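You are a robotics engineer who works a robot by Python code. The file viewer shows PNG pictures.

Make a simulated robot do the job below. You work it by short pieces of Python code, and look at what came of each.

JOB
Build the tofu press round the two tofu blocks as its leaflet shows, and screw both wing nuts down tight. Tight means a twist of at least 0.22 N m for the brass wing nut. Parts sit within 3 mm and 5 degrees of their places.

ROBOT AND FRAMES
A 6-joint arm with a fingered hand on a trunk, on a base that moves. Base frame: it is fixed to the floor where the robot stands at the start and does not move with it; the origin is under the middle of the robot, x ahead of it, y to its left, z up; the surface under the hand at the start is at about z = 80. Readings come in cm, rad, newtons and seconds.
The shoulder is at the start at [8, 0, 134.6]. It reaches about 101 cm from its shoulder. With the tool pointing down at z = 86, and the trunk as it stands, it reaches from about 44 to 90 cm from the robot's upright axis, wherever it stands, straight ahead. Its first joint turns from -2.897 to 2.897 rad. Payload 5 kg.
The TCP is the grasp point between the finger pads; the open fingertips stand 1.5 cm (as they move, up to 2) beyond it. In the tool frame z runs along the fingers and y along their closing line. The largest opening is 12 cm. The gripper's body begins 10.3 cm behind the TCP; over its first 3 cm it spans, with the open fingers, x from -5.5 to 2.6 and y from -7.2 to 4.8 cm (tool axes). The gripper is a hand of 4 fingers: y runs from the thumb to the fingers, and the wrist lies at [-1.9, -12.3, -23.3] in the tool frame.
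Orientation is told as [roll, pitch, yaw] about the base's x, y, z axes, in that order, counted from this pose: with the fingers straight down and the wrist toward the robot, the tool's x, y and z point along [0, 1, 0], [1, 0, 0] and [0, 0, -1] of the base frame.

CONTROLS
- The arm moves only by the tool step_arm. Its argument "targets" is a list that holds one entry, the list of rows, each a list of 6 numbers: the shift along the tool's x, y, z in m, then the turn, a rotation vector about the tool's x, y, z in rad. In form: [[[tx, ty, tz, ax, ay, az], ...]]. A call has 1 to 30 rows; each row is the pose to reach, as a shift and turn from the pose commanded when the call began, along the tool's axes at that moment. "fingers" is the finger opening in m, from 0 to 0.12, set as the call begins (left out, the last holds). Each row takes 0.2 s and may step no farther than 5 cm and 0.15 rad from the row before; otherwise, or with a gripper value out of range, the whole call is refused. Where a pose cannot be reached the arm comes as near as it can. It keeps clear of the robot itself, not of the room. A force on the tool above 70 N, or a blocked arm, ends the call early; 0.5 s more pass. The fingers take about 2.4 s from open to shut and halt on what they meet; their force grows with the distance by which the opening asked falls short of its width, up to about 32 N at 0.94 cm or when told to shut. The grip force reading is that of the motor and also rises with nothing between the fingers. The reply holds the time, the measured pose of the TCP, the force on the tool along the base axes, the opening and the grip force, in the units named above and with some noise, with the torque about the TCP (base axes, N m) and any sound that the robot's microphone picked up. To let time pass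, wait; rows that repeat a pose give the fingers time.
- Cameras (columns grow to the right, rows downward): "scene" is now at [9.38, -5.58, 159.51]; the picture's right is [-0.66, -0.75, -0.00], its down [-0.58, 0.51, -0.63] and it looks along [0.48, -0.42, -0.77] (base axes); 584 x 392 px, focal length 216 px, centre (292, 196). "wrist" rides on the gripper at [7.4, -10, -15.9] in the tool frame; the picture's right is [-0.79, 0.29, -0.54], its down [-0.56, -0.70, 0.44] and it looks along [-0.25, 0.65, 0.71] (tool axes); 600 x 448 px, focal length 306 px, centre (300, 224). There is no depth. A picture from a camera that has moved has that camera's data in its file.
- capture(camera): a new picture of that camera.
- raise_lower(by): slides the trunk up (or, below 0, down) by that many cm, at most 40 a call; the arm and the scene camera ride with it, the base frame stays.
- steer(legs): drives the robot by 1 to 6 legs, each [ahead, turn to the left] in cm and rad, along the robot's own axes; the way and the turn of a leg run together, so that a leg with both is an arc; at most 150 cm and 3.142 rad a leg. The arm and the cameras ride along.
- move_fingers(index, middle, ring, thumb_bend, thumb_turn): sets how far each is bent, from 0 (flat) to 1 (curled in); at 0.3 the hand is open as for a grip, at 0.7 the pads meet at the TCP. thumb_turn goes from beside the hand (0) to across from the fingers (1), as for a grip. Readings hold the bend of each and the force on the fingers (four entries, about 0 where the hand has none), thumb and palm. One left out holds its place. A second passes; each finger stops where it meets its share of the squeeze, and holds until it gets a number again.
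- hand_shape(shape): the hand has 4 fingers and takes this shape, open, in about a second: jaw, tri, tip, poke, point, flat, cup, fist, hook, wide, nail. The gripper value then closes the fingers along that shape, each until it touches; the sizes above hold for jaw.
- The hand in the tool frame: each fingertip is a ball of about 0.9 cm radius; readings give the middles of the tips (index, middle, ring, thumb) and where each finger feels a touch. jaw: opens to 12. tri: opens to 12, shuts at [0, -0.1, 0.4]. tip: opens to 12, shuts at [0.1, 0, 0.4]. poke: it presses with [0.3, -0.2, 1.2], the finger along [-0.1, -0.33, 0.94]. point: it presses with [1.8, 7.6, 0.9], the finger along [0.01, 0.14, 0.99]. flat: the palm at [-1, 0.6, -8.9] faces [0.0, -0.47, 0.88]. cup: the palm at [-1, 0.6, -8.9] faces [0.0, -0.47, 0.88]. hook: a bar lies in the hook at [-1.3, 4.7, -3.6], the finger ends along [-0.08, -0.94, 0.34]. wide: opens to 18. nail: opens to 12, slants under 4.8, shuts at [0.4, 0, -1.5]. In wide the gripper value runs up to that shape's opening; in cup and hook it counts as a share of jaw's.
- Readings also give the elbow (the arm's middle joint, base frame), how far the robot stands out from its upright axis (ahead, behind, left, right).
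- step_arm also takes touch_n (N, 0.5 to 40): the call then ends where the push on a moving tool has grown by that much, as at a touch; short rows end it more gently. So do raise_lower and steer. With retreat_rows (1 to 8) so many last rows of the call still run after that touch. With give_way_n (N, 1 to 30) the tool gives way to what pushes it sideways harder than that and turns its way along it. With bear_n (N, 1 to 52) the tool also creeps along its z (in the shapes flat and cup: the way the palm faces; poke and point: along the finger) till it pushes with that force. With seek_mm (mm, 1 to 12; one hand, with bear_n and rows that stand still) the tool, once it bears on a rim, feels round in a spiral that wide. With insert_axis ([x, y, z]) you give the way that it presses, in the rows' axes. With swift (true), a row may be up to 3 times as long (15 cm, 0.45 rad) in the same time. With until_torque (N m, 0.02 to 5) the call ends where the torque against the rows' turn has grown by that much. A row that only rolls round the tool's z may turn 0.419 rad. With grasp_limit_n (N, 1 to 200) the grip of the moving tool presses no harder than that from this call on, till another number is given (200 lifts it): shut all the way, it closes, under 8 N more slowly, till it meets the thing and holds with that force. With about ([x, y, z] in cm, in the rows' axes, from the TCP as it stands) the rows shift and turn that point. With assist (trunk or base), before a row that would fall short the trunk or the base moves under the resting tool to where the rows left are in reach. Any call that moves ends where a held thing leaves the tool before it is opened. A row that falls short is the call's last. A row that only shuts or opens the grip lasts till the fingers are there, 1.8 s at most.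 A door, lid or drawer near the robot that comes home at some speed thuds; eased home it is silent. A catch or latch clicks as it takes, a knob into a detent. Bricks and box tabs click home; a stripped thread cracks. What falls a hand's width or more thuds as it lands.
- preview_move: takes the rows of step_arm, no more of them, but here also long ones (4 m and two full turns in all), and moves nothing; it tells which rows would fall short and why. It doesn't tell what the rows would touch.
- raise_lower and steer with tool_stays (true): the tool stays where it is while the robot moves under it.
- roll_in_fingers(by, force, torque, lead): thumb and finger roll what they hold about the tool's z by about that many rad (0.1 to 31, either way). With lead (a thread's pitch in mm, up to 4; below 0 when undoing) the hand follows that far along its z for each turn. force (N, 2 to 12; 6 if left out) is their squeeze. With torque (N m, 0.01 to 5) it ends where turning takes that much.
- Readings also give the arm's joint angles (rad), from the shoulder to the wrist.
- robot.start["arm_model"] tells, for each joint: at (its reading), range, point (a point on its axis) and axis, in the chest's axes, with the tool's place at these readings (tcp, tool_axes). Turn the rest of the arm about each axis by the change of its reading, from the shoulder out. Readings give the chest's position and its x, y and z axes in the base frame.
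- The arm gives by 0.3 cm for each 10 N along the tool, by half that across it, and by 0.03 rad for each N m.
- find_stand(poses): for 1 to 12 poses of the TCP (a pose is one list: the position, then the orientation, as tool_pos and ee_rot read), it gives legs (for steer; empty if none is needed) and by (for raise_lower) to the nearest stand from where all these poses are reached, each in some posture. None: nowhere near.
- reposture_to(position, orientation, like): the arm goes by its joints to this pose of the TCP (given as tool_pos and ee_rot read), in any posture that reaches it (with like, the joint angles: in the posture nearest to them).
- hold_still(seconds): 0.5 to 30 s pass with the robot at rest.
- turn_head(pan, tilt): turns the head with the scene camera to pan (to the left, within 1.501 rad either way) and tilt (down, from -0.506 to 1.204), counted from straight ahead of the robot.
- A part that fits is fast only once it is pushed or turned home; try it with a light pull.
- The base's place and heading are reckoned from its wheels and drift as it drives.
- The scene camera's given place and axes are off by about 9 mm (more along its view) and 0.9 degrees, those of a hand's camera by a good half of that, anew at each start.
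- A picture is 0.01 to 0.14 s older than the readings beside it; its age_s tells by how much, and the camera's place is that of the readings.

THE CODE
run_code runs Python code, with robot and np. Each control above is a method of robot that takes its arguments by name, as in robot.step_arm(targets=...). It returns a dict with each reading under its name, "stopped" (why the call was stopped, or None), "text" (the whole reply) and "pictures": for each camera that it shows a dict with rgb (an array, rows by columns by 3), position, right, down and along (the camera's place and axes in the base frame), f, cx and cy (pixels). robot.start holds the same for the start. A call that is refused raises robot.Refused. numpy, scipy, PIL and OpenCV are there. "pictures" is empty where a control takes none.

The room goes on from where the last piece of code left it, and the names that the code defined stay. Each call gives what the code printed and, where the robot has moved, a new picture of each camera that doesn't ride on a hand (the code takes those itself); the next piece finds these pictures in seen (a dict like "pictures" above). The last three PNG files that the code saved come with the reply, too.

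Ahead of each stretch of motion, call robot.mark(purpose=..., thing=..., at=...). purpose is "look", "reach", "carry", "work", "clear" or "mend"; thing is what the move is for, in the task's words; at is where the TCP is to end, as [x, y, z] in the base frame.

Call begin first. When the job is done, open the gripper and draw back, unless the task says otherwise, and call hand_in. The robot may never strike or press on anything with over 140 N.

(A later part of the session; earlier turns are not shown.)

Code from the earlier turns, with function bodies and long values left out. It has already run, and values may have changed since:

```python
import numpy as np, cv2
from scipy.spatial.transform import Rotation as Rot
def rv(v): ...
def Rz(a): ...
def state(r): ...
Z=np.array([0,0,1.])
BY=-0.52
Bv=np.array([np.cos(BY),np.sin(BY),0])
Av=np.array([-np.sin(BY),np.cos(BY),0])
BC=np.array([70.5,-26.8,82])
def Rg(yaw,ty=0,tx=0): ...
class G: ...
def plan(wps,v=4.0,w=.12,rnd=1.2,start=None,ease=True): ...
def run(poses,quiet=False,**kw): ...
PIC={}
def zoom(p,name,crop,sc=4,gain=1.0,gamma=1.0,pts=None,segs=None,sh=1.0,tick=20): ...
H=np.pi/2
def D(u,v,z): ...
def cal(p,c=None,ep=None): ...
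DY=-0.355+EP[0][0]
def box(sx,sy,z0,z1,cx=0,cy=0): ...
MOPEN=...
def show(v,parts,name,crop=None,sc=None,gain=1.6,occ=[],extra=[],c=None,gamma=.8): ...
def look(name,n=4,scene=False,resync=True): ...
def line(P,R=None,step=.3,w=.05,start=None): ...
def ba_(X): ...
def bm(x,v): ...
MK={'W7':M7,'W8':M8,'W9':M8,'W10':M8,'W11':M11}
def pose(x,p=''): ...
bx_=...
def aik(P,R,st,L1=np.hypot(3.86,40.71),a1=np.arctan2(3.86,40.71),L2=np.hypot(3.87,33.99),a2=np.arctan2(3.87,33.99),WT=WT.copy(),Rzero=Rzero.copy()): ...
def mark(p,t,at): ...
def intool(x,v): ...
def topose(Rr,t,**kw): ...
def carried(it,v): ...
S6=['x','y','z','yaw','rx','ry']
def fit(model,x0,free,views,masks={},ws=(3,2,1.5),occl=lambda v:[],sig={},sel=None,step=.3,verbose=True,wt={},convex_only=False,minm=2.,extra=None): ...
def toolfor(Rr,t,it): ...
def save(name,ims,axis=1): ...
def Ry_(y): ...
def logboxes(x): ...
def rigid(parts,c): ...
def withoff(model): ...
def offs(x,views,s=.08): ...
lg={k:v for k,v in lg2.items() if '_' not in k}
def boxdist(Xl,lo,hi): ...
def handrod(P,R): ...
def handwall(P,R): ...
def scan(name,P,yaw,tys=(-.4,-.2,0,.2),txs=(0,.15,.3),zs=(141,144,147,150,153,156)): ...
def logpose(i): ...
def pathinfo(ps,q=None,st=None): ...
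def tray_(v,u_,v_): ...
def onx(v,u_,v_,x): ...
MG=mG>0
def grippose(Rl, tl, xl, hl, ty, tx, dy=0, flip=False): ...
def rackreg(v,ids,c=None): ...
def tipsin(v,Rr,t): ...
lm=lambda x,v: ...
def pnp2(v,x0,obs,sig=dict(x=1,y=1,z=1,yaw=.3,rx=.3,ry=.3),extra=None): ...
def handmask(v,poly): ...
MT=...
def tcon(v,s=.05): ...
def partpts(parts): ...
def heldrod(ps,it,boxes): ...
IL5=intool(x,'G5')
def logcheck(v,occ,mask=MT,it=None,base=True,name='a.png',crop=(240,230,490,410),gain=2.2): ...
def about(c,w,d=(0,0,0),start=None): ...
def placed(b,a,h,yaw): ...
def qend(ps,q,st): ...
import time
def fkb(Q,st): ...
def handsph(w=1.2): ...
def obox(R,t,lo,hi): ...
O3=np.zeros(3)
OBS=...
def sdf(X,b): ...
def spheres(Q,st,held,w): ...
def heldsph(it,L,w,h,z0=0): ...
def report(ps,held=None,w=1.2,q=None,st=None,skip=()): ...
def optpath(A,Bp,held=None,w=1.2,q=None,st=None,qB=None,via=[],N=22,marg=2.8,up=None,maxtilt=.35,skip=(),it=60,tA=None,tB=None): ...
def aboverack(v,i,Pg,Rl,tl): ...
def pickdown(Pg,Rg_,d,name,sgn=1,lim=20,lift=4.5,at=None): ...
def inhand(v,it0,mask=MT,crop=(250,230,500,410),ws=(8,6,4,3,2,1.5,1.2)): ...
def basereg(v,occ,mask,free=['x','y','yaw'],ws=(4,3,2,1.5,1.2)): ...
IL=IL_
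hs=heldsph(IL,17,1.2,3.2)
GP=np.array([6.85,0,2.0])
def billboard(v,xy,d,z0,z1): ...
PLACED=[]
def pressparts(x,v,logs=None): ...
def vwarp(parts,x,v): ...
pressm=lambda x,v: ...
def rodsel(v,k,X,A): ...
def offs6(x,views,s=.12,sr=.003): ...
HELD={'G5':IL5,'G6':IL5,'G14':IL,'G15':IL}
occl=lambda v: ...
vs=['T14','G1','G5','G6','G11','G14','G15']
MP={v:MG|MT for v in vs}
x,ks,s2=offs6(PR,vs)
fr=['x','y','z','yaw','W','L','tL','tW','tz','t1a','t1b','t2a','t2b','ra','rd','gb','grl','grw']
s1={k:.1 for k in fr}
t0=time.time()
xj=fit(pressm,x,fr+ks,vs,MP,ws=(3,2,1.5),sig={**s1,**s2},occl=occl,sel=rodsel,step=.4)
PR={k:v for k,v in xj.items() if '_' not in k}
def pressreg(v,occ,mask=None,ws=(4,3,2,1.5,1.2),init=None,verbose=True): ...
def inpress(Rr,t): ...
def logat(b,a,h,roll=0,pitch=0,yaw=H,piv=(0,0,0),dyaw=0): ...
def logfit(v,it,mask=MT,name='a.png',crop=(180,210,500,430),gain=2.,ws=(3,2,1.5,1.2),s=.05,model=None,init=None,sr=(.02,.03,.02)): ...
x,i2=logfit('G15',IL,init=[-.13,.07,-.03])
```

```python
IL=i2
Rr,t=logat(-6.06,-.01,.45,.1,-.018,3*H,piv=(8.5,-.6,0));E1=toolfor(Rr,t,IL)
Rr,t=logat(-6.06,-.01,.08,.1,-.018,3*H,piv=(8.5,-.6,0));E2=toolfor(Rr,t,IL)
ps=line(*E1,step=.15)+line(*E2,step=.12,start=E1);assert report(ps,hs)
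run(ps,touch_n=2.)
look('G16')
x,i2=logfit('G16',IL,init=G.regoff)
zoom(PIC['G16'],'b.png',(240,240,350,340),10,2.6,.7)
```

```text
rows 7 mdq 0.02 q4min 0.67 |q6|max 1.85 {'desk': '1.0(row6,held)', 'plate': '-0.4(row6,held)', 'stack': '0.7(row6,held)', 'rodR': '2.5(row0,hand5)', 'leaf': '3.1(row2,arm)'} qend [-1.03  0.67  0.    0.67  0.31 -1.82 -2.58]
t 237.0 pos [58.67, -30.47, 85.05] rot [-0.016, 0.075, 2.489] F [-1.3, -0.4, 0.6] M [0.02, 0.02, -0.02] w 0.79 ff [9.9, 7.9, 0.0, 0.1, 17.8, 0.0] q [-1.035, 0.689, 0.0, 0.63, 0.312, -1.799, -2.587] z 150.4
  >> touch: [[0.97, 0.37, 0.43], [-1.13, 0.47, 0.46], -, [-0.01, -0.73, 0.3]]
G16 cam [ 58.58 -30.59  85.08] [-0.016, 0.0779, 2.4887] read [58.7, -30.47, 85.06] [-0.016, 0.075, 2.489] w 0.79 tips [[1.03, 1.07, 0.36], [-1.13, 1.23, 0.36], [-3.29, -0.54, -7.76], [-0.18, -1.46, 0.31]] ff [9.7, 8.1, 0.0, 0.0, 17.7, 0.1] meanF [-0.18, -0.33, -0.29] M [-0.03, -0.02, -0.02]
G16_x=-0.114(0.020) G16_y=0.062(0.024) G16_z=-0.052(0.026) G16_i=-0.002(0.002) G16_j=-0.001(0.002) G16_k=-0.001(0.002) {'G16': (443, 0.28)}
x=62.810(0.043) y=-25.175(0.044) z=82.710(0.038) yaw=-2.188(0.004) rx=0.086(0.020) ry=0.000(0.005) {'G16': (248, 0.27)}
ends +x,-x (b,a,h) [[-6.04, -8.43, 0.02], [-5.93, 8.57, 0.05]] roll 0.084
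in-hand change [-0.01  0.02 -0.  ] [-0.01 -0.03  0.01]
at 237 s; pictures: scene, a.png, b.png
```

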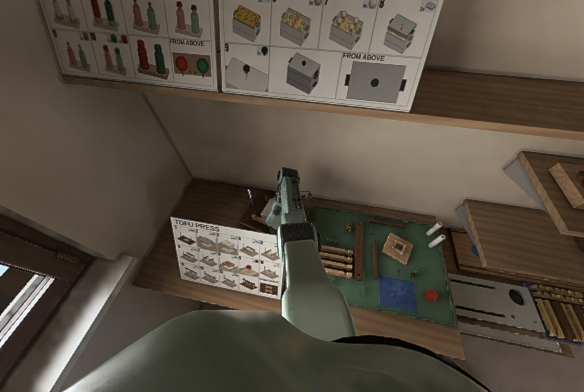

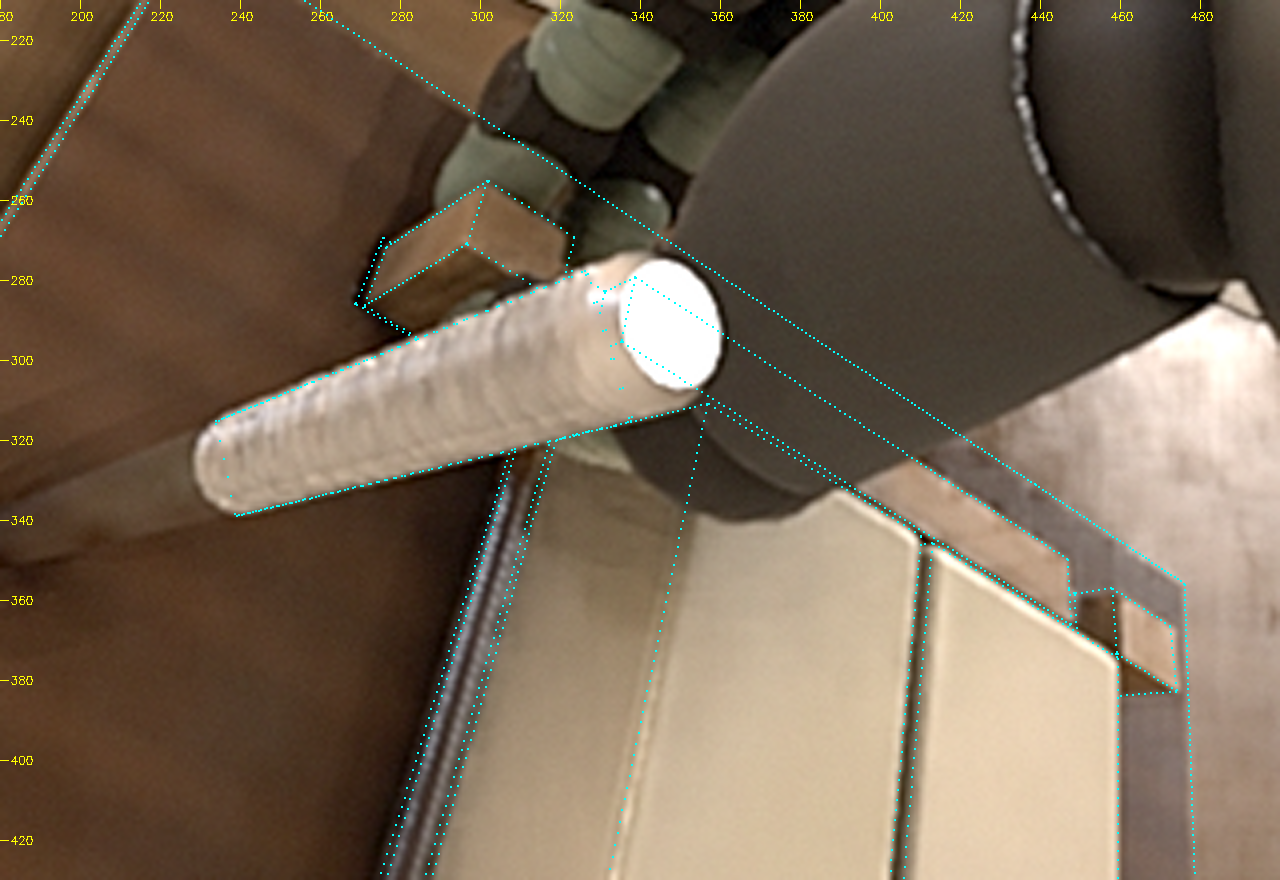

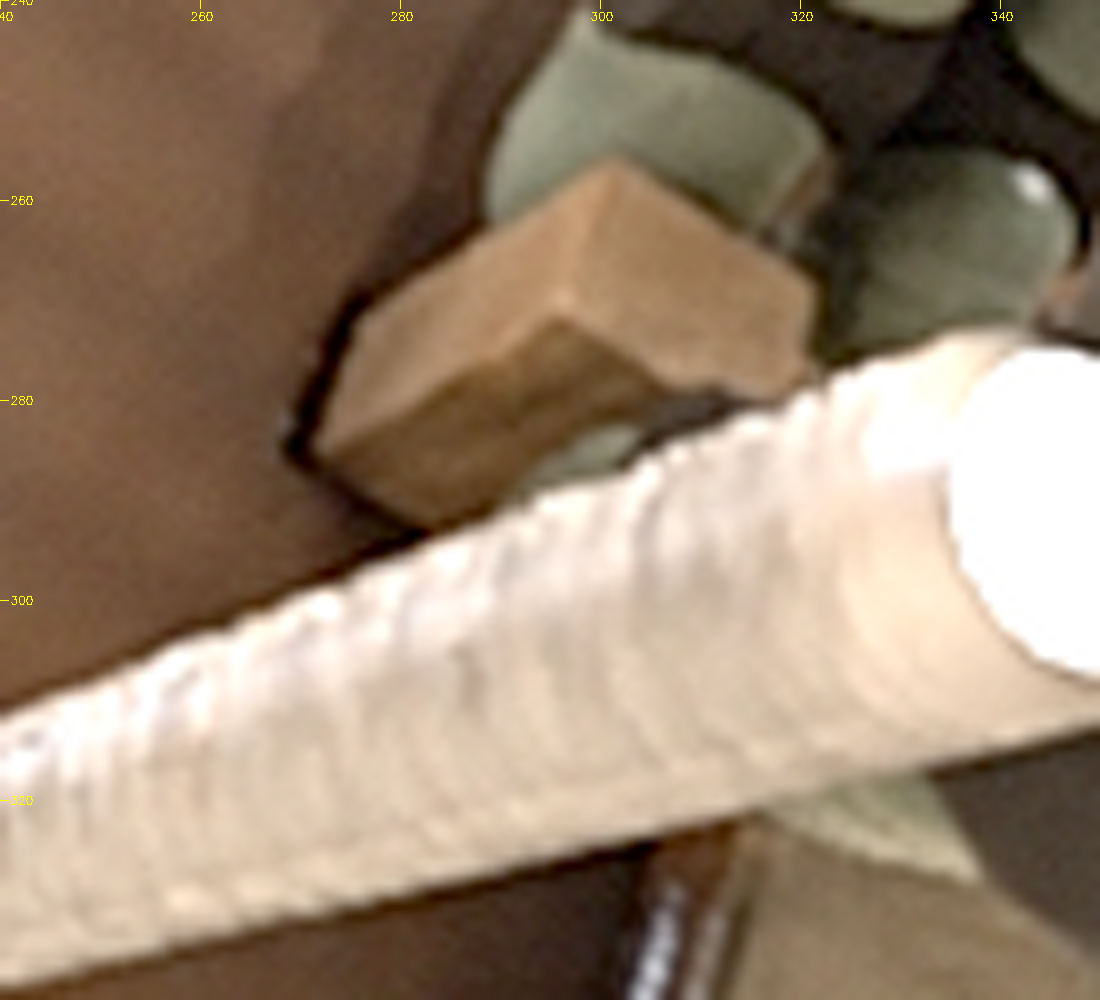

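```python
Rr,t=pose(x);c=t+Rr@[8.3,0,0]
P1,R1=about(c,.009*Z-.012*Bv,-.1*Av-.02*Bv)
print(ba_(c+rv(.009*Z-.012*Bv)@(t+Rr@[-8.5,0,0]-c))-ba_(t+Rr@[-8.5,0,0]))
mark('work','second notched log',P1)
run(line(P1,R1,step=.04,w=.004),touch_n=2.)
look('G17')
x,i3=logfit('G17',i2,init=G.regoff,crop=(240,230,500,420))
save('b.png',[zoom(PIC[v],None,(380,310,490,410),6,1.8,.8) for v in('G16','G17')])
```

```text
[-0.15 -0.   -0.2 ]
t 238.4 pos [58.63, -30.45, 85.04] rot [-0.009, 0.081, 2.497] F [0.6, 0.5, -0.1] M [-0.03, -0.05, -0.01] w 0.79 ff [9.9, 7.7, 0.1, 0.0, 18.1, 0.1] q [-1.038, 0.686, 0.0, 0.635, 0.302, -1.803, -2.588] z 150.4
  >> touch: [[1.03, 0.38, 0.38], [-1.04, 0.42, 0.39], -, [0.0, -0.72, 0.31]]
G17 cam [ 58.55 -30.56  85.09] [-0.0076, 0.0827, 2.4974] read [58.63, -30.46, 85.04] [-0.009, 0.081, 2.497] w 0.79 tips [[1.03, 1.07, 0.36], [-1.13, 1.09, 0.37], [-3.29, -0.54, -7.76], [-0.06, -1.38, 0.34]] ff [9.9, 7.7, 0.1, 0.0, 18.0, 0.0] meanF [0.77, -0.3, -0.22] M [0.05, -0.04, -0.01]
G17_x=-0.079(0.020) G17_y=0.072(0.028) G17_z=-0.015(0.028) G17_i=-0.002(0.003) G17_j=-0.001(0.002) G17_k=-0.001(0.002) {'G17': (426, 0.33)}
x=62.794(0.040) y=-25.151(0.043) z=82.745(0.035) yaw=-2.190(0.003) rx=0.083(0.017) ry=0.006(0.004) {'G17': (255, 0.13)}
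ends +x,-x (b,a,h) [[-6.1, -8.45, -0.03], [-5.96, 8.55, 0.09]] roll 0.081
in-hand change [-0.01  0.01 -0.01] [ 0.01 -0.02  0.01]
at 239 s; pictures: scene, a.png, b.png
```

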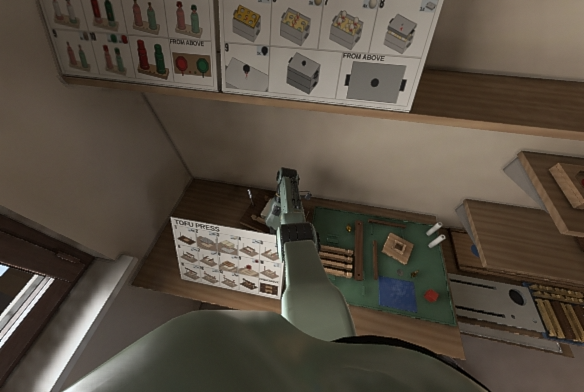

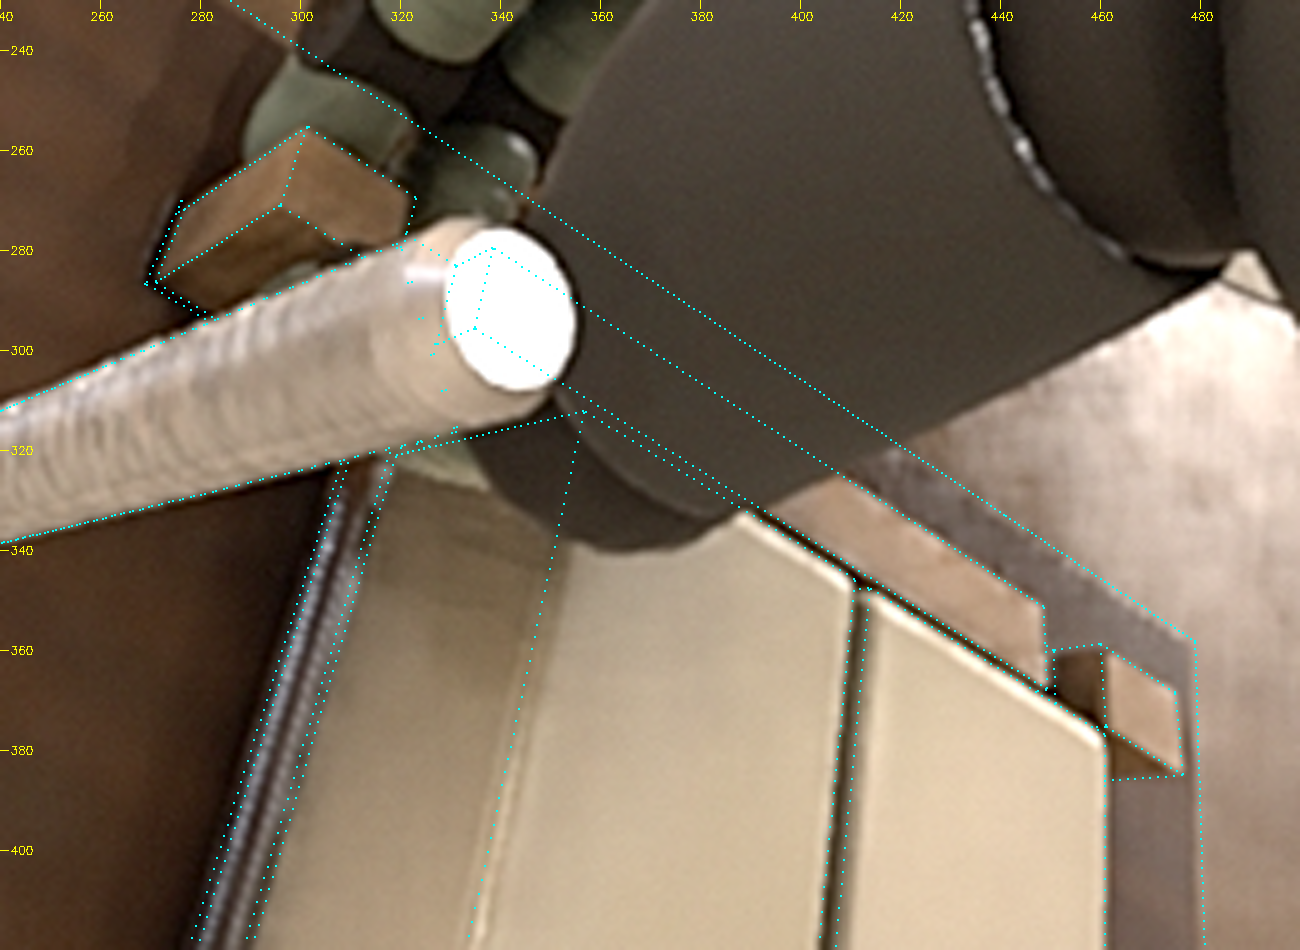

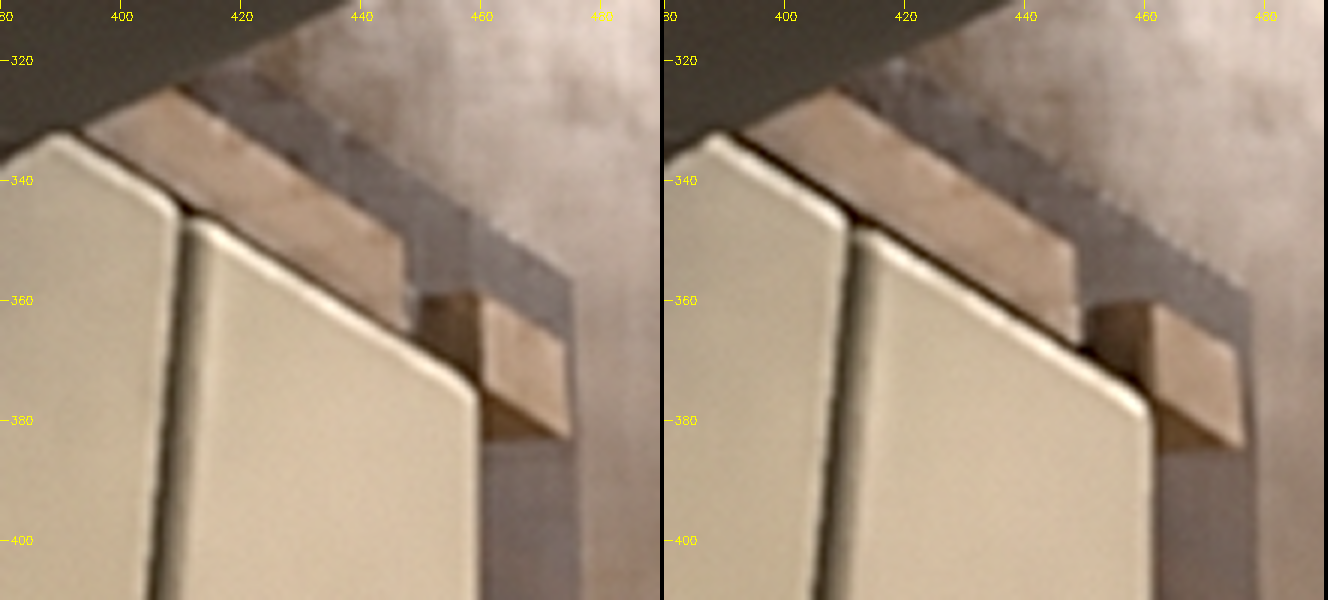

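```python
Rr,t=pose(x);c=t+Rr@[8.3,0,0]
P1,R1=about(c,.014*Z-.006*Bv,-.15*Av)
run(line(P1,R1,step=.05,w=.005),touch_n=2.5)
look('G18')
x,i4=logfit('G18',i3,init=G.regoff,crop=(240,230,500,420),ws=(4,3,2,1.5,1.2))
save('b.png',[zoom(PIC[v],None,(380,310,490,410),6,1.8,.8) for v in('G17','G18')])
zoom(PIC['G18'],'c.png',(250,240,330,310),10,2.6,.7)
```

```text
t 240.1 pos [58.47, -30.73, 85.07] rot [0.005, 0.077, 2.514] F [0.4, 1.8, -0.2] M [0.03, -0.01, -0.01] w 0.79 ff [10.2, 7.6, 0.0, 0.0, 17.7, 0.0] q [-1.042, 0.698, 0.0, 0.616, 0.29, -1.806, -2.601] z 150.4
  >> touch: [[0.97, 0.42, 0.38], [-1.07, 0.44, 0.44], -, [0.0, -0.68, 0.31]]
G18 cam [ 58.48 -30.7   85.18] [0.0042, 0.0779, 2.5158] read [58.48, -30.71, 85.03] [0.002, 0.075, 2.514] w 0.79 tips [[1.03, 1.07, 0.36], [-1.13, 1.09, 0.37], [-3.29, -0.54, -7.76], [-0.06, -1.38, 0.34]] ff [10.2, 7.7, 0.0, 0.0, 18.0, 0.0] meanF [1.52, 1.2, -0.85] M [0.01, -0.03, -0.04]
G18_x=-0.094(0.020) G18_y=0.052(0.029) G18_z=0.062(0.029) G18_i=-0.001(0.002) G18_j=-0.001(0.002) G18_k=-0.001(0.002) {'G18': (431, 0.39)}
x=62.614(0.045) y=-25.278(0.044) z=82.672(0.033) yaw=-2.178(0.003) rx=0.066(0.020) ry=-0.018(0.004) {'G18': (252, 0.23)}
ends +x,-x (b,a,h) [[-6.09, -8.63, 0.03], [-6.12, 8.36, -0.28]] roll 0.064
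in-hand change [-0.01 -0.01 -0.01] [-0.01 -0.01  0.  ]
at 241 s; pictures: scene, a.png, b.png, c.png
```

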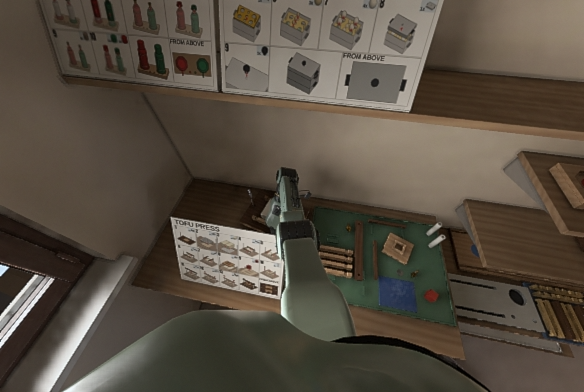

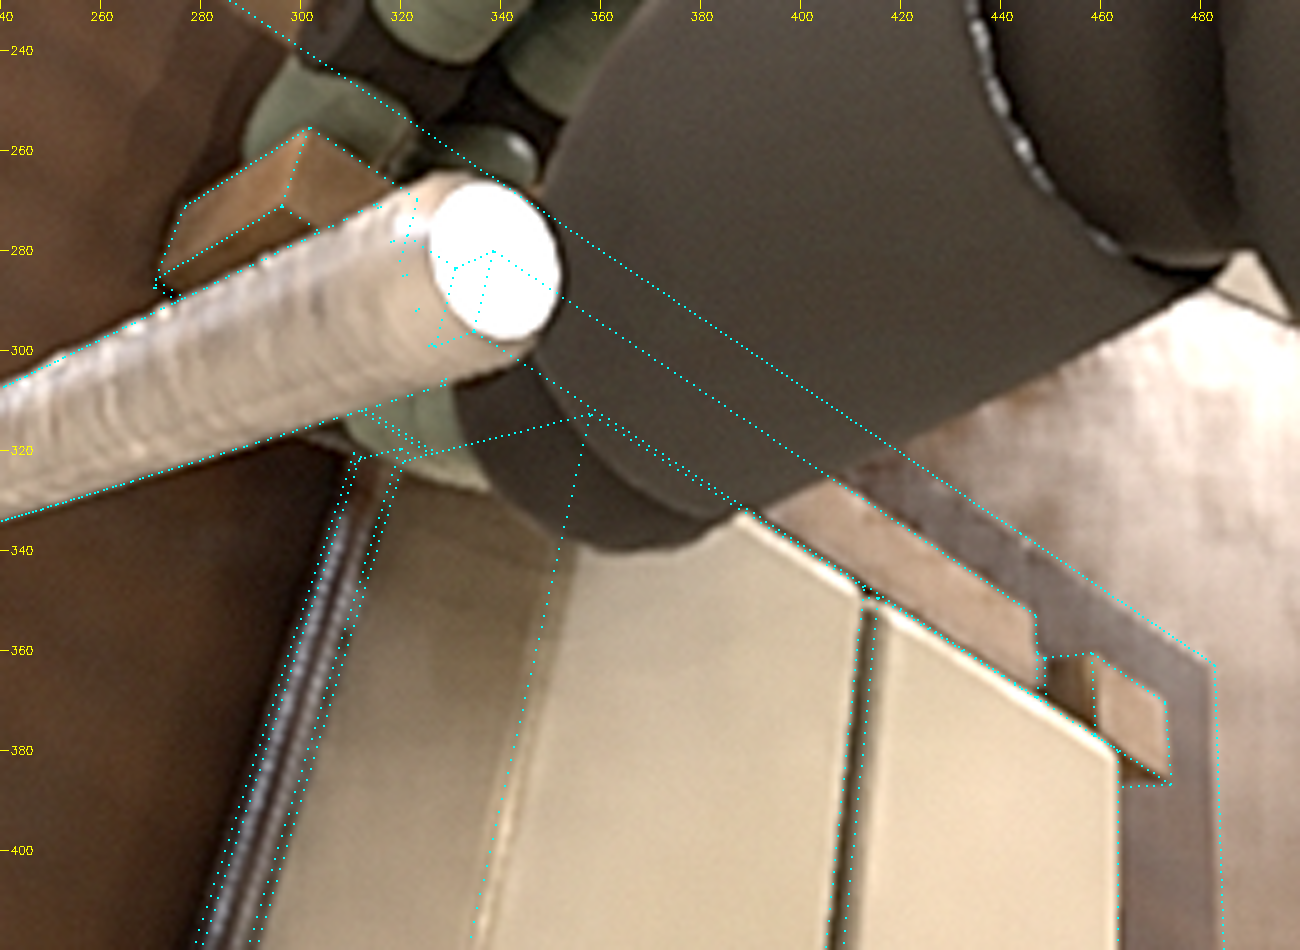

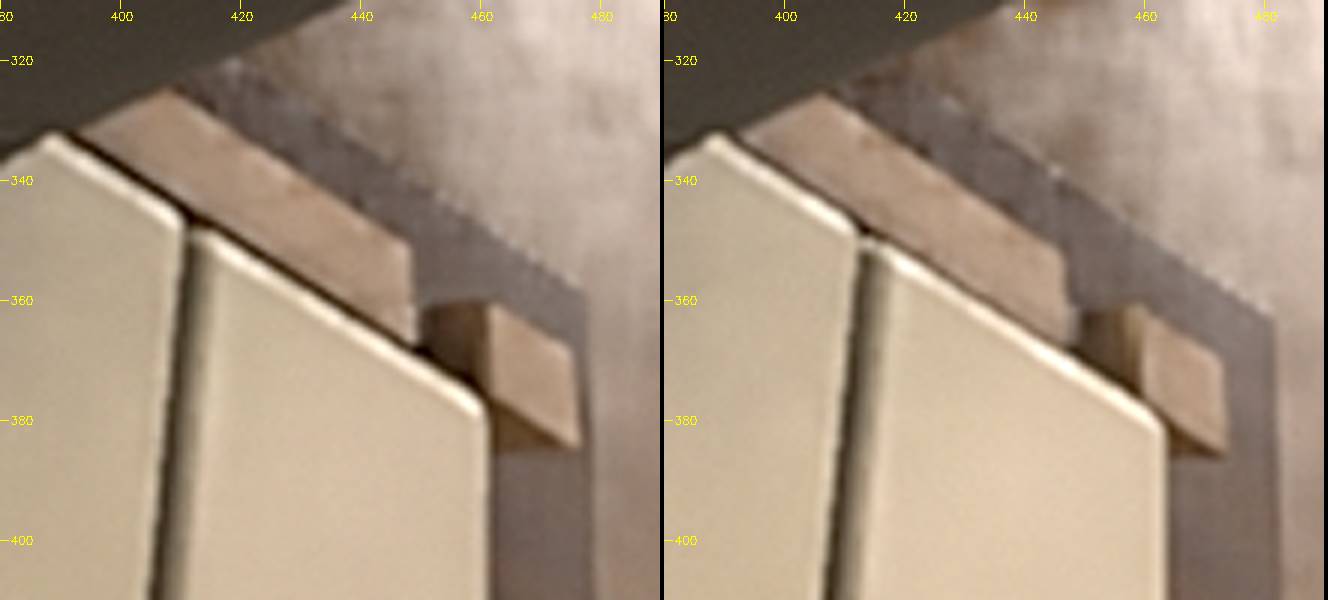

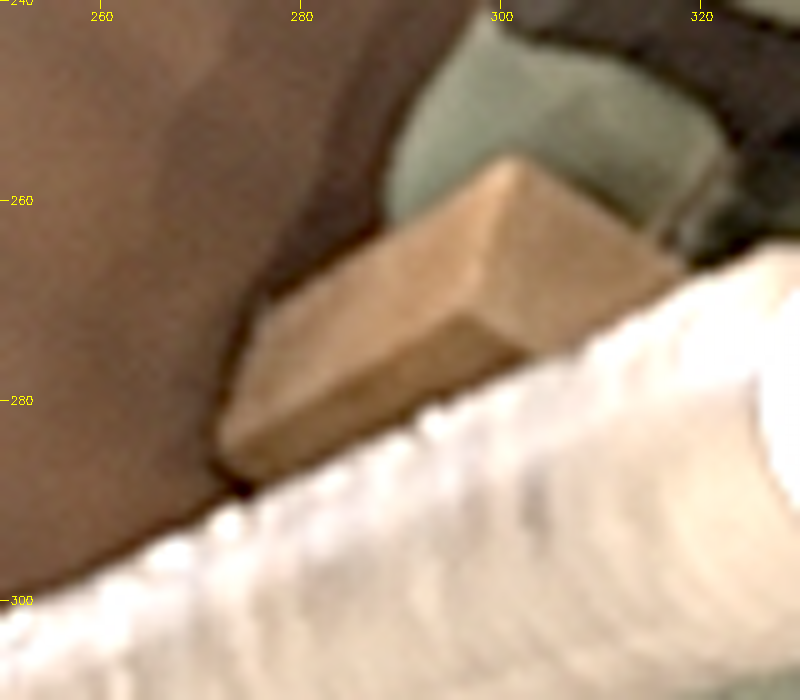

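```python
Rr,t=pose(x);c=t+Rr@[-8.3,0,0]
P1,R1=about(c,.016*Bv+.02*Av,.07*Av-.1*Z)
print(ba_(P1)-ba_(G.P),topose(rv(.016*Bv+.02*Av)@Rr,t))
ps=line(P1,R1,step=.07,w=.01)+line(P1-[0,0,.2],R1,step=.06,start=(P1,R1));report(ps,hs)
run(ps,touch_n=3.)
look('G19',resync=False)
x,i5=logfit('G19',i4,init=G.regoff,crop=(240,230,500,420),ws=(3,2,1.5,1.2))
```

```text
[ 0.05  0.03 -0.34] {'yaw': np.float64(-2.179030879926936), 'rx': np.float64(0.04597460387081087), 'ry': np.float64(-0.00216158572141234), 'x': np.float64(62.61380820767852), 'y': np.float64(-25.277963113270367), 'z': np.float64(82.67213151485171)}
rows 9 mdq 0.02 q4min 0.55 |q6|max 1.81 {'desk': '0.4(row8,held)', 'plate': '-1.0(row8,held)', 'stack': '0.8(row4,held)', 'rodR': '2.3(row8,hand5)', 'leaf': '3.5(row0,arm)'} qend [-1.03  0.72  0.    0.55  0.3  -1.78 -2.63]
t 242.8 pos [58.59, -30.67, 84.71] rot [-0.008, 0.059, 2.513] F [-0.2, -0.6, 1.3] M [-0.01, -0.01, -0.05] w 0.71 ff [10.3, 7.6, 0.1, 0.0, 18.3, 0.0] q [-1.035, 0.733, 0.0, 0.527, 0.302, -1.766, -2.623] z 150.4
  >> touch: [[1.17, 0.42, 0.35], [-1.07, 0.46, 0.37], -, [0.05, -0.69, 0.3]]
  >> stopped in row 8: the force on the tool changed by as much as was asked; the commanded pose now lies on the row's line, as far along as the tool got
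G19 cam [ 58.45 -30.67  84.74] [-0.0088, 0.0601, 2.5139] read [58.59, -30.67, 84.71] [-0.008, 0.059, 2.513] w 0.71 tips [[1.19, 0.93, 0.38], [-1.13, 1.09, 0.37], [-3.29, -0.54, -7.76], [-0.06, -1.38, 0.34]] ff [10.4, 7.6, 0.0, 0.0, 18.1, 0.0] meanF [0.18, -0.3, 1.12] M [0.02, 0.0, -0.04]
G19_x=-0.163(0.021) G19_y=0.108(0.028) G19_z=-0.008(0.026) G19_i=-0.002(0.002) G19_j=-0.001(0.002) G19_k=-0.001(0.002) {'G19': (413, 0.34)}
x=62.525(0.052) y=-25.209(0.049) z=82.322(0.034) yaw=-2.178(0.004) rx=0.046(0.023) ry=-0.002(0.004) {'G19': (170, 0.24)}
ends +x,-x (b,a,h) [[-6.11, -8.63, -0.39], [-6.16, 8.37, -0.41]] roll 0.043
in-hand change [-0.  0.  0.] [0.05 0.01 0.01]
at 243 s; pictures: scene, a.png
```

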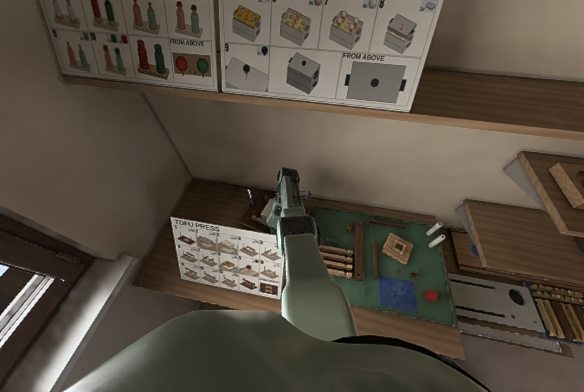

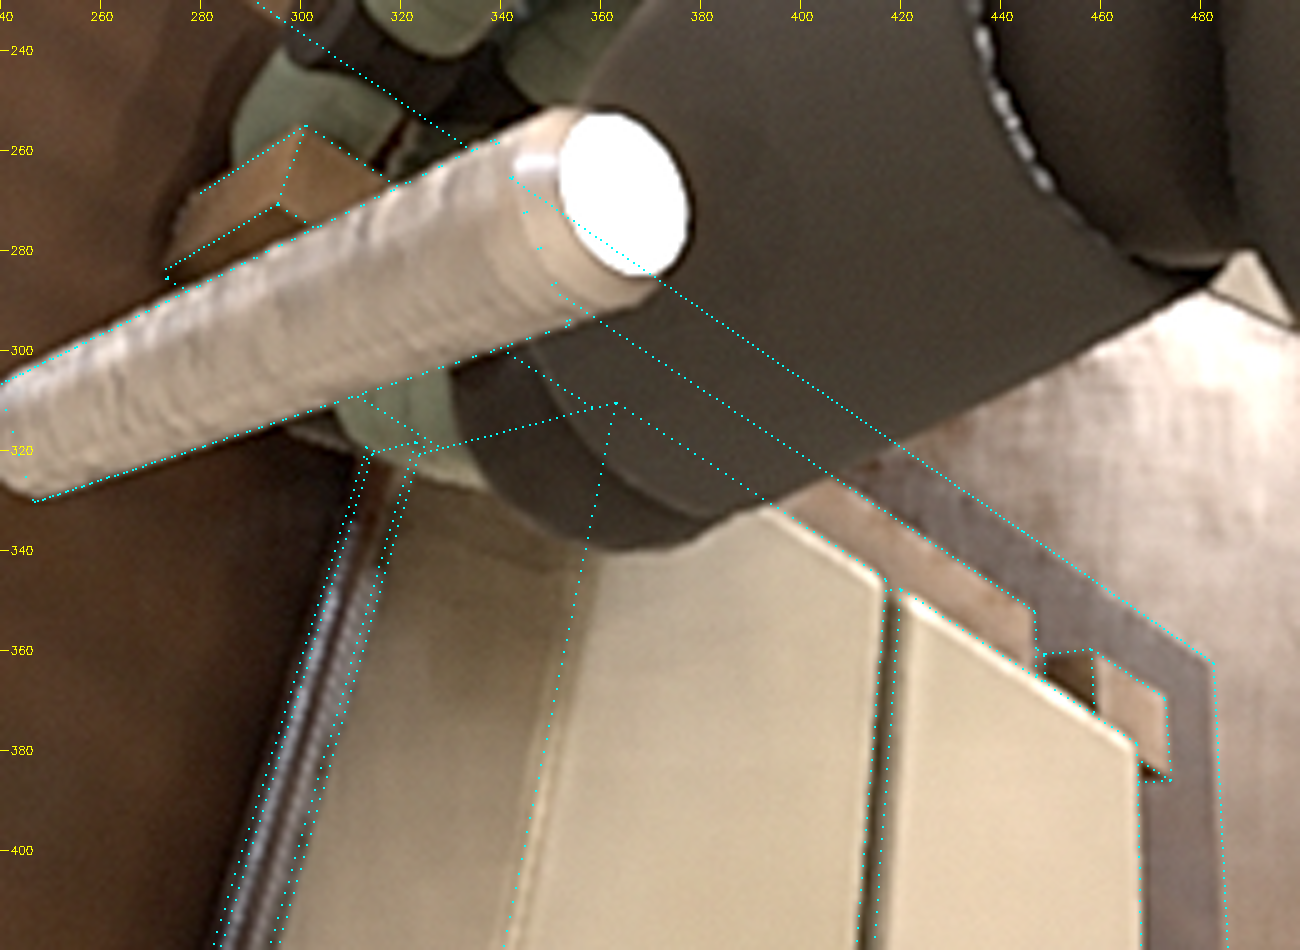

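```python
PLACED[0]=('G11',6.09,0,-.4,H,logboxes(lg))
OBS['logF']=obox(Rz(BY),BC,[-6.7,-8.6,0],[-5.4,8.6,2.8])
q,st=state(G.last)
def itfor(xl,hl,ty): 
    P_,R_=grippose(Rz(H),O3,xl,hl,ty,0);return R_.T@Rz(H),R_.T@(-P_)
G.reg=pose(PR)
for nm,a_ in(('left',6.09),('right',-6.09)):
  for ty in(0,-.1,-.18):
    it=itfor(-7.0,2.0,ty);Rr,t=logat(0,a_,1.75,0,0,2*H);E=toolfor(Rr,t,it)
    for z in(144,147,150.4,153,156):
        s=np.r_[st[:3],z];sol=[q_ for q_ in aik(*E,s) if q_[5]<0 and abs(q_[4])<1.7]
        if sol: print(nm,ty,z,end=' ');report([E],None,q=sol[0],st=s,skip=('desk','plate'))
```

```text
left 0 144 rows 1 mdq 0.00 q4min 0.69 |q6|max 1.21 {'stack': '1.0(row0,hand1)', 'logB': '-0.0(row0,hand6)', 'rodL': '4.0(row0,hand12)', 'wall': '1.2(row0,hand14)', 'leaf': '3.4(row0,arm)'} qend [-0.99  0.78  0.    0.69  0.61 -1.21 -1.24]
left 0 147 rows 1 mdq 0.00 q4min 0.48 |q6|max 1.09 {'stack': '1.0(row0,hand1)', 'logB': '-0.0(row0,hand6)', 'rodL': '4.0(row0,hand12)', 'wall': '1.2(row0,hand14)'} qend [-0.99  0.83  0.    0.48  0.65 -1.09 -1.34]
left -0.1 144 rows 1 mdq 0.00 q4min 0.87 |q6|max 1.19 {'stack': '0.8(row0,hand1)', 'logB': '-0.1(row0,hand6)', 'rodL': '3.3(row0,hand12)', 'wall': '2.0(row0,hand14)', 'leaf': '0.6(row0,arm)'} qend [-1.01  0.68  0.    0.87  0.56 -1.19 -1.23]
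left -0.1 147 rows 1 mdq 0.00 q4min 0.74 |q6|max 1.10 {'stack': '0.8(row0,hand1)', 'logB': '-0.1(row0,hand6)', 'rodL': '3.3(row0,hand12)', 'wall': '2.0(row0,hand14)', 'leaf': '2.7(row0,arm)'} qend [-1.01  0.71  0.    0.74  0.59 -1.1  -1.29]
left -0.1 150.4 rows 1 mdq 0.00 q4min 0.50 |q6|max 0.96 {'stack': '0.8(row0,hand1)', 'logB': '-0.1(row0,hand6)', 'rodL': '3.3(row0,hand12)', 'wall': '2.0(row0,hand14)'} qend [-1.01  0.77  0.    0.5   0.64 -0.96 -1.41]
left -0.18 144 rows 1 mdq 0.00 q4min 0.98 |q6|max 1.17 {'stack': '0.6(row0,hand1)', 'logB': '-0.2(row0,hand6)', 'rodL': '2.8(row0,hand12)', 'wall': '2.6(row0,hand14)', 'leaf': '-1.1(row0,arm)'} qend [-1.02  0.62  0.    0.98  0.52 -1.17 -1.23]
left -0.18 147 rows 1 mdq 0.00 q4min 0.86 |q6|max 1.08 {'stack': '0.6(row0,hand1)', 'logB': '-0.2(row0,hand6)', 'rodL': '2.8(row0,hand12)', 'wall': '2.6(row0,hand14)', 'leaf': '0.8(row0,arm)'} qend [-1.02  0.64  0.    0.86  0.55 -1.08 -1.28]
left -0.18 150.4 rows 1 mdq 0.00 q4min 0.69 |q6|max 0.97 {'stack': '0.6(row0,hand1)', 'logB': '-0.2(row0,hand6)', 'rodL': '2.8(row0,hand12)', 'wall': '2.6(row0,hand14)', 'leaf': '3.6(row0,arm)'} qend [-1.02  0.67  0.    0.69  0.59 -0.97 -1.37]
left -0.18 153 rows 1 mdq 0.00 q4min 0.48 |q6|max 0.85 {'stack': '0.6(row0,hand1)', 'logB': '-0.2(row0,hand6)', 'rodL': '2.8(row0,hand12)', 'wall': '2.6(row0,hand14)'} qend [-1.02  0.74  0.    0.48  0.66 -0.85 -1.48]
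right 0 144 rows 1 mdq 0.00 q4min 1.03 |q6|max 1.44 {'stack': '-0.1(row0,hand8)', 'logB': '-0.0(row0,hand6)', 'rodR': '3.9(row0,hand5)'} qend [-0.81  0.59  0.    1.03  0.62 -1.44 -1.31]
right 0 147 rows 1 mdq 0.00 q4min 0.92 |q6|max 1.36 {'stack': '-0.1(row0,hand8)', 'logB': '-0.0(row0,hand6)', 'rodR': '3.9(row0,hand5)'} qend [-0.81  0.61  0.    0.92  0.63 -1.36 -1.36]
right 0 150.4 rows 1 mdq 0.00 q4min 0.76 |q6|max 1.26 {'stack': '-0.1(row0,hand8)', 'logB': '-0.0(row0,hand6)', 'rodR': '3.9(row0,hand5)'} qend [-0.81  0.64  0.    0.76  0.65 -1.26 -1.44]
right 0 153 rows 1 mdq 0.00 q4min 0.59 |q6|max 1.16 {'stack': '-0.1(row0,hand8)', 'logB': '-0.0(row0,hand6)', 'rodR': '3.9(row0,hand5)'} qend [-0.81  0.69  0.    0.59  0.68 -1.16 -1.52]
right -0.1 144 rows 1 mdq 0.00 q4min 1.15 |q6|max 1.40 {'stack': '-0.2(row0,hand8)', 'logB': '-0.1(row0,hand6)', 'rodR': '2.9(row0,hand5)'} qend [-0.82  0.52  0.    1.15  0.59 -1.4  -1.32]
right -0.1 147 rows 1 mdq 0.00 q4min 1.06 |q6|max 1.32 {'stack': '-0.2(row0,hand8)', 'logB': '-0.1(row0,hand6)', 'rodR': '2.9(row0,hand5)'} qend [-0.82  0.53  0.    1.06  0.6  -1.32 -1.37]
right -0.1 150.4 rows 1 mdq 0.00 q4min 0.93 |q6|max 1.23 {'stack': '-0.2(row0,hand8)', 'logB': '-0.1(row0,hand6)', 'rodR': '2.9(row0,hand5)'} qend [-0.82  0.54  0.    0.93  0.62 -1.23 -1.44]
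right -0.1 153 rows 1 mdq 0.00 q4min 0.80 |q6|max 1.15 {'stack': '-0.2(row0,hand8)', 'logB': '-0.1(row0,hand6)', 'rodR': '2.9(row0,hand5)'} qend [-0.82  0.57  0.    0.8   0.65 -1.15 -1.51]
right -0.1 156 rows 1 mdq 0.00 q4min 0.60 |q6|max 1.04 {'stack': '-0.2(row0,hand8)', 'logB': '-0.1(row0,hand6)', 'rodR': '2.9(row0,hand5)'} qend [-0.82  0.63  0.    0.6   0.69 -1.04 -1.61]
right -0.18 144 rows 1 mdq 0.00 q4min 1.24 |q6|max 1.36 {'stack': '-0.4(row0,hand8)', 'logB': '-0.2(row0,hand6)', 'rodR': '2.0(row0,hand5)'} qend [-0.83  0.47  0.    1.24  0.57 -1.36 -1.34]
right -0.18 147 rows 1 mdq 0.00 q4min 1.15 |q6|max 1.28 {'stack': '-0.4(row0,hand8)', 'logB': '-0.2(row0,hand6)', 'rodR': '2.0(row0,hand5)'} qend [-0.83  0.47  0.    1.15  0.58 -1.28 -1.39]
right -0.18 150.4 rows 1 mdq 0.00 q4min 1.03 |q6|max 1.19 {'stack': '-0.4(row0,hand8)', 'logB': '-0.2(row0,hand6)', 'rodR': '2.0(row0,hand5)'} qend [-0.83  0.48  0.    1.03  0.6  -1.19 -1.45]
right -0.18 153 rows 1 mdq 0.00 q4min 0.92 |q6|max 1.12 {'stack': '-0.4(row0,hand8)', 'logB': '-0.2(row0,hand6)', 'rodR': '2.0(row0,hand5)'} qend [-0.83  0.5   0.    0.92  0.63 -1.12 -1.51]
right -0.18 156 rows 1 mdq 0.00 q4min 0.75 |q6|max 1.02 {'stack': '-0.4(row0,hand8)', 'logB': '-0.2(row0,hand6)', 'rodR': '2.0(row0,hand5)'} qend [-0.83  0.54  0.    0.75  0.67 -1.02 -1.6 ]
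at 243 s; pictures: none, as the robot has not moved
```

```python
Rl,tl=logpose(3)
Pg,RgL=grippose(Rl,tl,-7.05,2.0,-.12,.13,.07)
A_=(G.P+[0,0,2.3],G.R)
w1=optpath(A_,(Pg+[0,0,5],RgL),None,w=1.8,via=[(D(62,-18,92),Rg(DY+1.9,-.4,.3)),(D(62,-28,92),Rg(DY+1.,-.3,.1))],N=24)
ps=plan(w1+[(Pg+[0,0,2.4],RgL)],4.2,.14,.6);assert report(ps,w=1.8)
mark('clear','second notched log',A_[0])
run([(G.P,G.R)]*2,fingers=.02,quiet=True)
run(ps[:5],quiet=True)
look('G20')
PLACED.append(('G20',-6.09,0,-.4,H,logboxes(lg)))
xp=pressreg('G20',[],MG,init=G.regoff)
show('G20',pressm(xp,'G20'),'a.png',crop=(100,180,520,448),gain=2)
ps_rest=ps[5:]
```

```text
opt cost 33.2 pen 0.19
rows 23 mdq 0.15 q4min 0.66 |q6|max 1.93 {'desk': '2.6(row22,hand6)', 'plate': '1.9(row0,hand6)', 'stack': '1.2(row0,hand0)', 'rack': '0.3(row22,hand6)', 'rodR': '2.4(row0,hand5)', 'leaf': '2.7(row3,arm)', 'logF': '-0.2(row0,hand0)'} qend [-0.43 -0.05  0.    1.76  0.06 -1.19 -0.35]
G20 cam [ 56.13 -30.39  89.17] [0.0579, 0.0316, 1.9845] read [56.2, -30.59, 89.06] [0.058, 0.03, 1.984] w 2.13 tips [[1.17, 1.88, 0.47], [-1.07, 1.94, 0.42], [-3.31, -0.84, -6.63], [-0.01, -2.01, 0.2]] ff [0.0, 0.1, 0.0, 0.0, 0.0, 0.1] meanF [-0.27, -0.17, -0.04] M [0.02, 0.0, 0.03]
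G20_x=-0.129(0.025) G20_y=0.244(0.031) G20_z=0.037(0.044) G20_i=-0.001(0.003) G20_j=0.001(0.003) G20_k=-0.002(0.002) {'G20': (462, 0.35)}
at 247 s; pictures: scene, a.png
```

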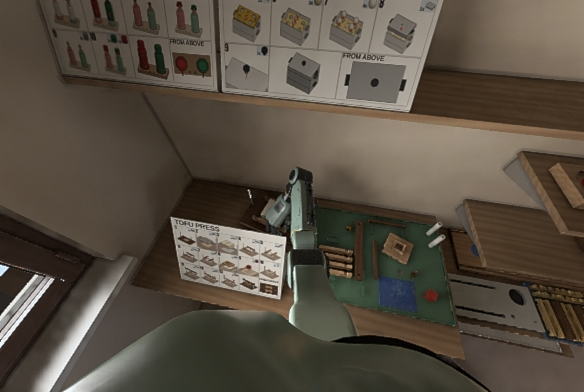

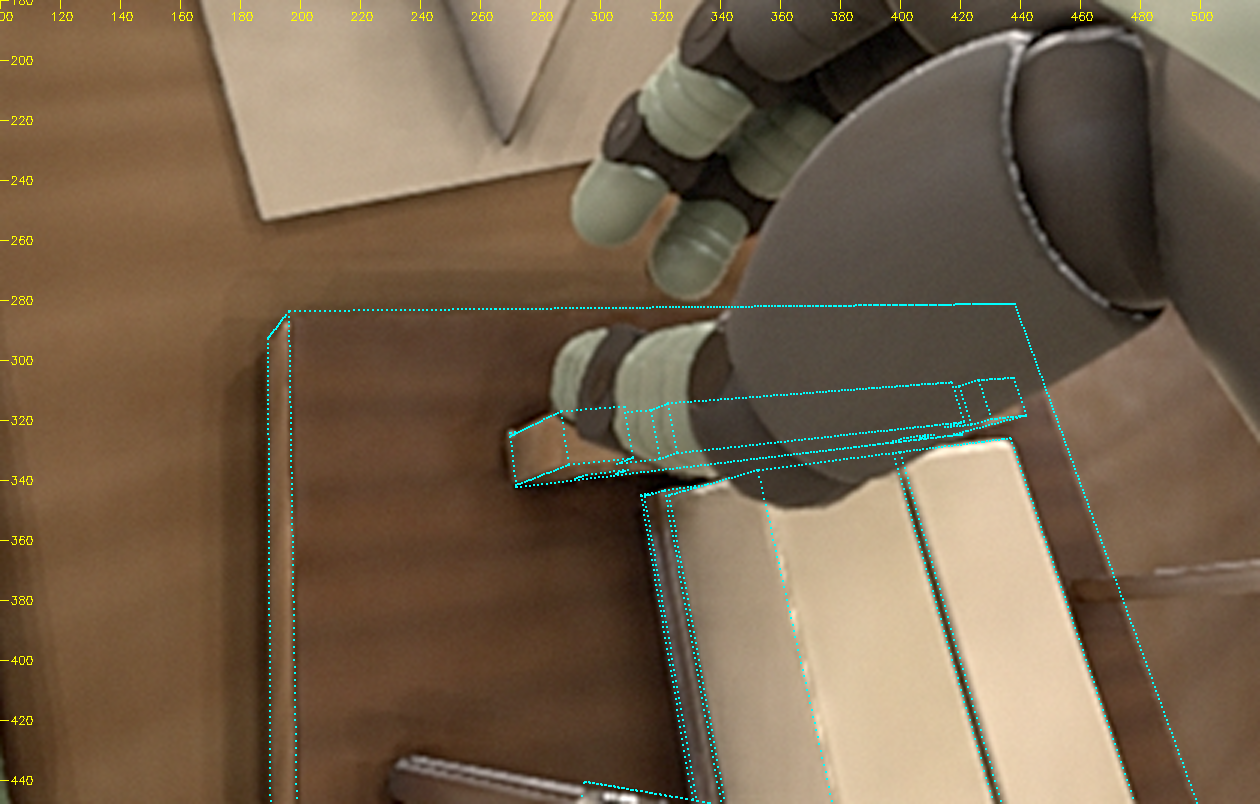

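```python
mark('reach','third notched log',Pg)
run(ps_rest,fingers=.015)
def aboverack(v,i,Pg,Rl,tl,crop=(40,120,400,420)):
    look(v);MK[v]=MG
    d,parts=rackreg(v,range(i+1));print(tipsin(v,Rl,tl+d),(G.P-Pg-d)@Rl)
    show(v,parts,'b.png',crop=crop,gain=1.3);return d
d=aboverack('G21',3,Pg,Rl,tl)
```

```text
t 250.8 pos [43.55, -57.54, 85.74] rot [-0.12, 0.129, -0.398] F [0.4, 0.6, -0.1] M [0.03, 0.02, -0.03] w 1.42 ff [0.1, 0.0, 0.0, 0.0, 0.0, 0.0] q [-0.435, -0.044, 0.0, 1.754, 0.056, -1.187, -0.346] z 150.45
G21 cam [ 43.47 -57.45  85.8 ] [-0.1203, 0.1307, -0.3958] read [43.55, -57.52, 85.74] [-0.118, 0.129, -0.394] w 1.42 tips [[1.13, 1.67, 0.52], [-1.13, 1.63, 0.46], [-3.31, -0.84, -6.63], [-0.01, -1.79, 0.41]] ff [0.0, 0.0, 0.0, 0.0, 0.0, 0.0] meanF [-0.13, 0.24, -0.41] M [0.02, 0.01, -0.01]
tx=-0.124(0.008) ty=0.082(0.013) tz=-0.042(0.024) {'G21': (760, 0.21)}
rack offset uvz [-0.15  0.03 -0.04]
[[-5.96 -1.78  4.11]
 [-8.2  -1.74  4.44]
 [-7.02  1.64  4.81]] [ 0.   -0.05  2.5 ]
at 251 s; pictures: scene, b.png
```

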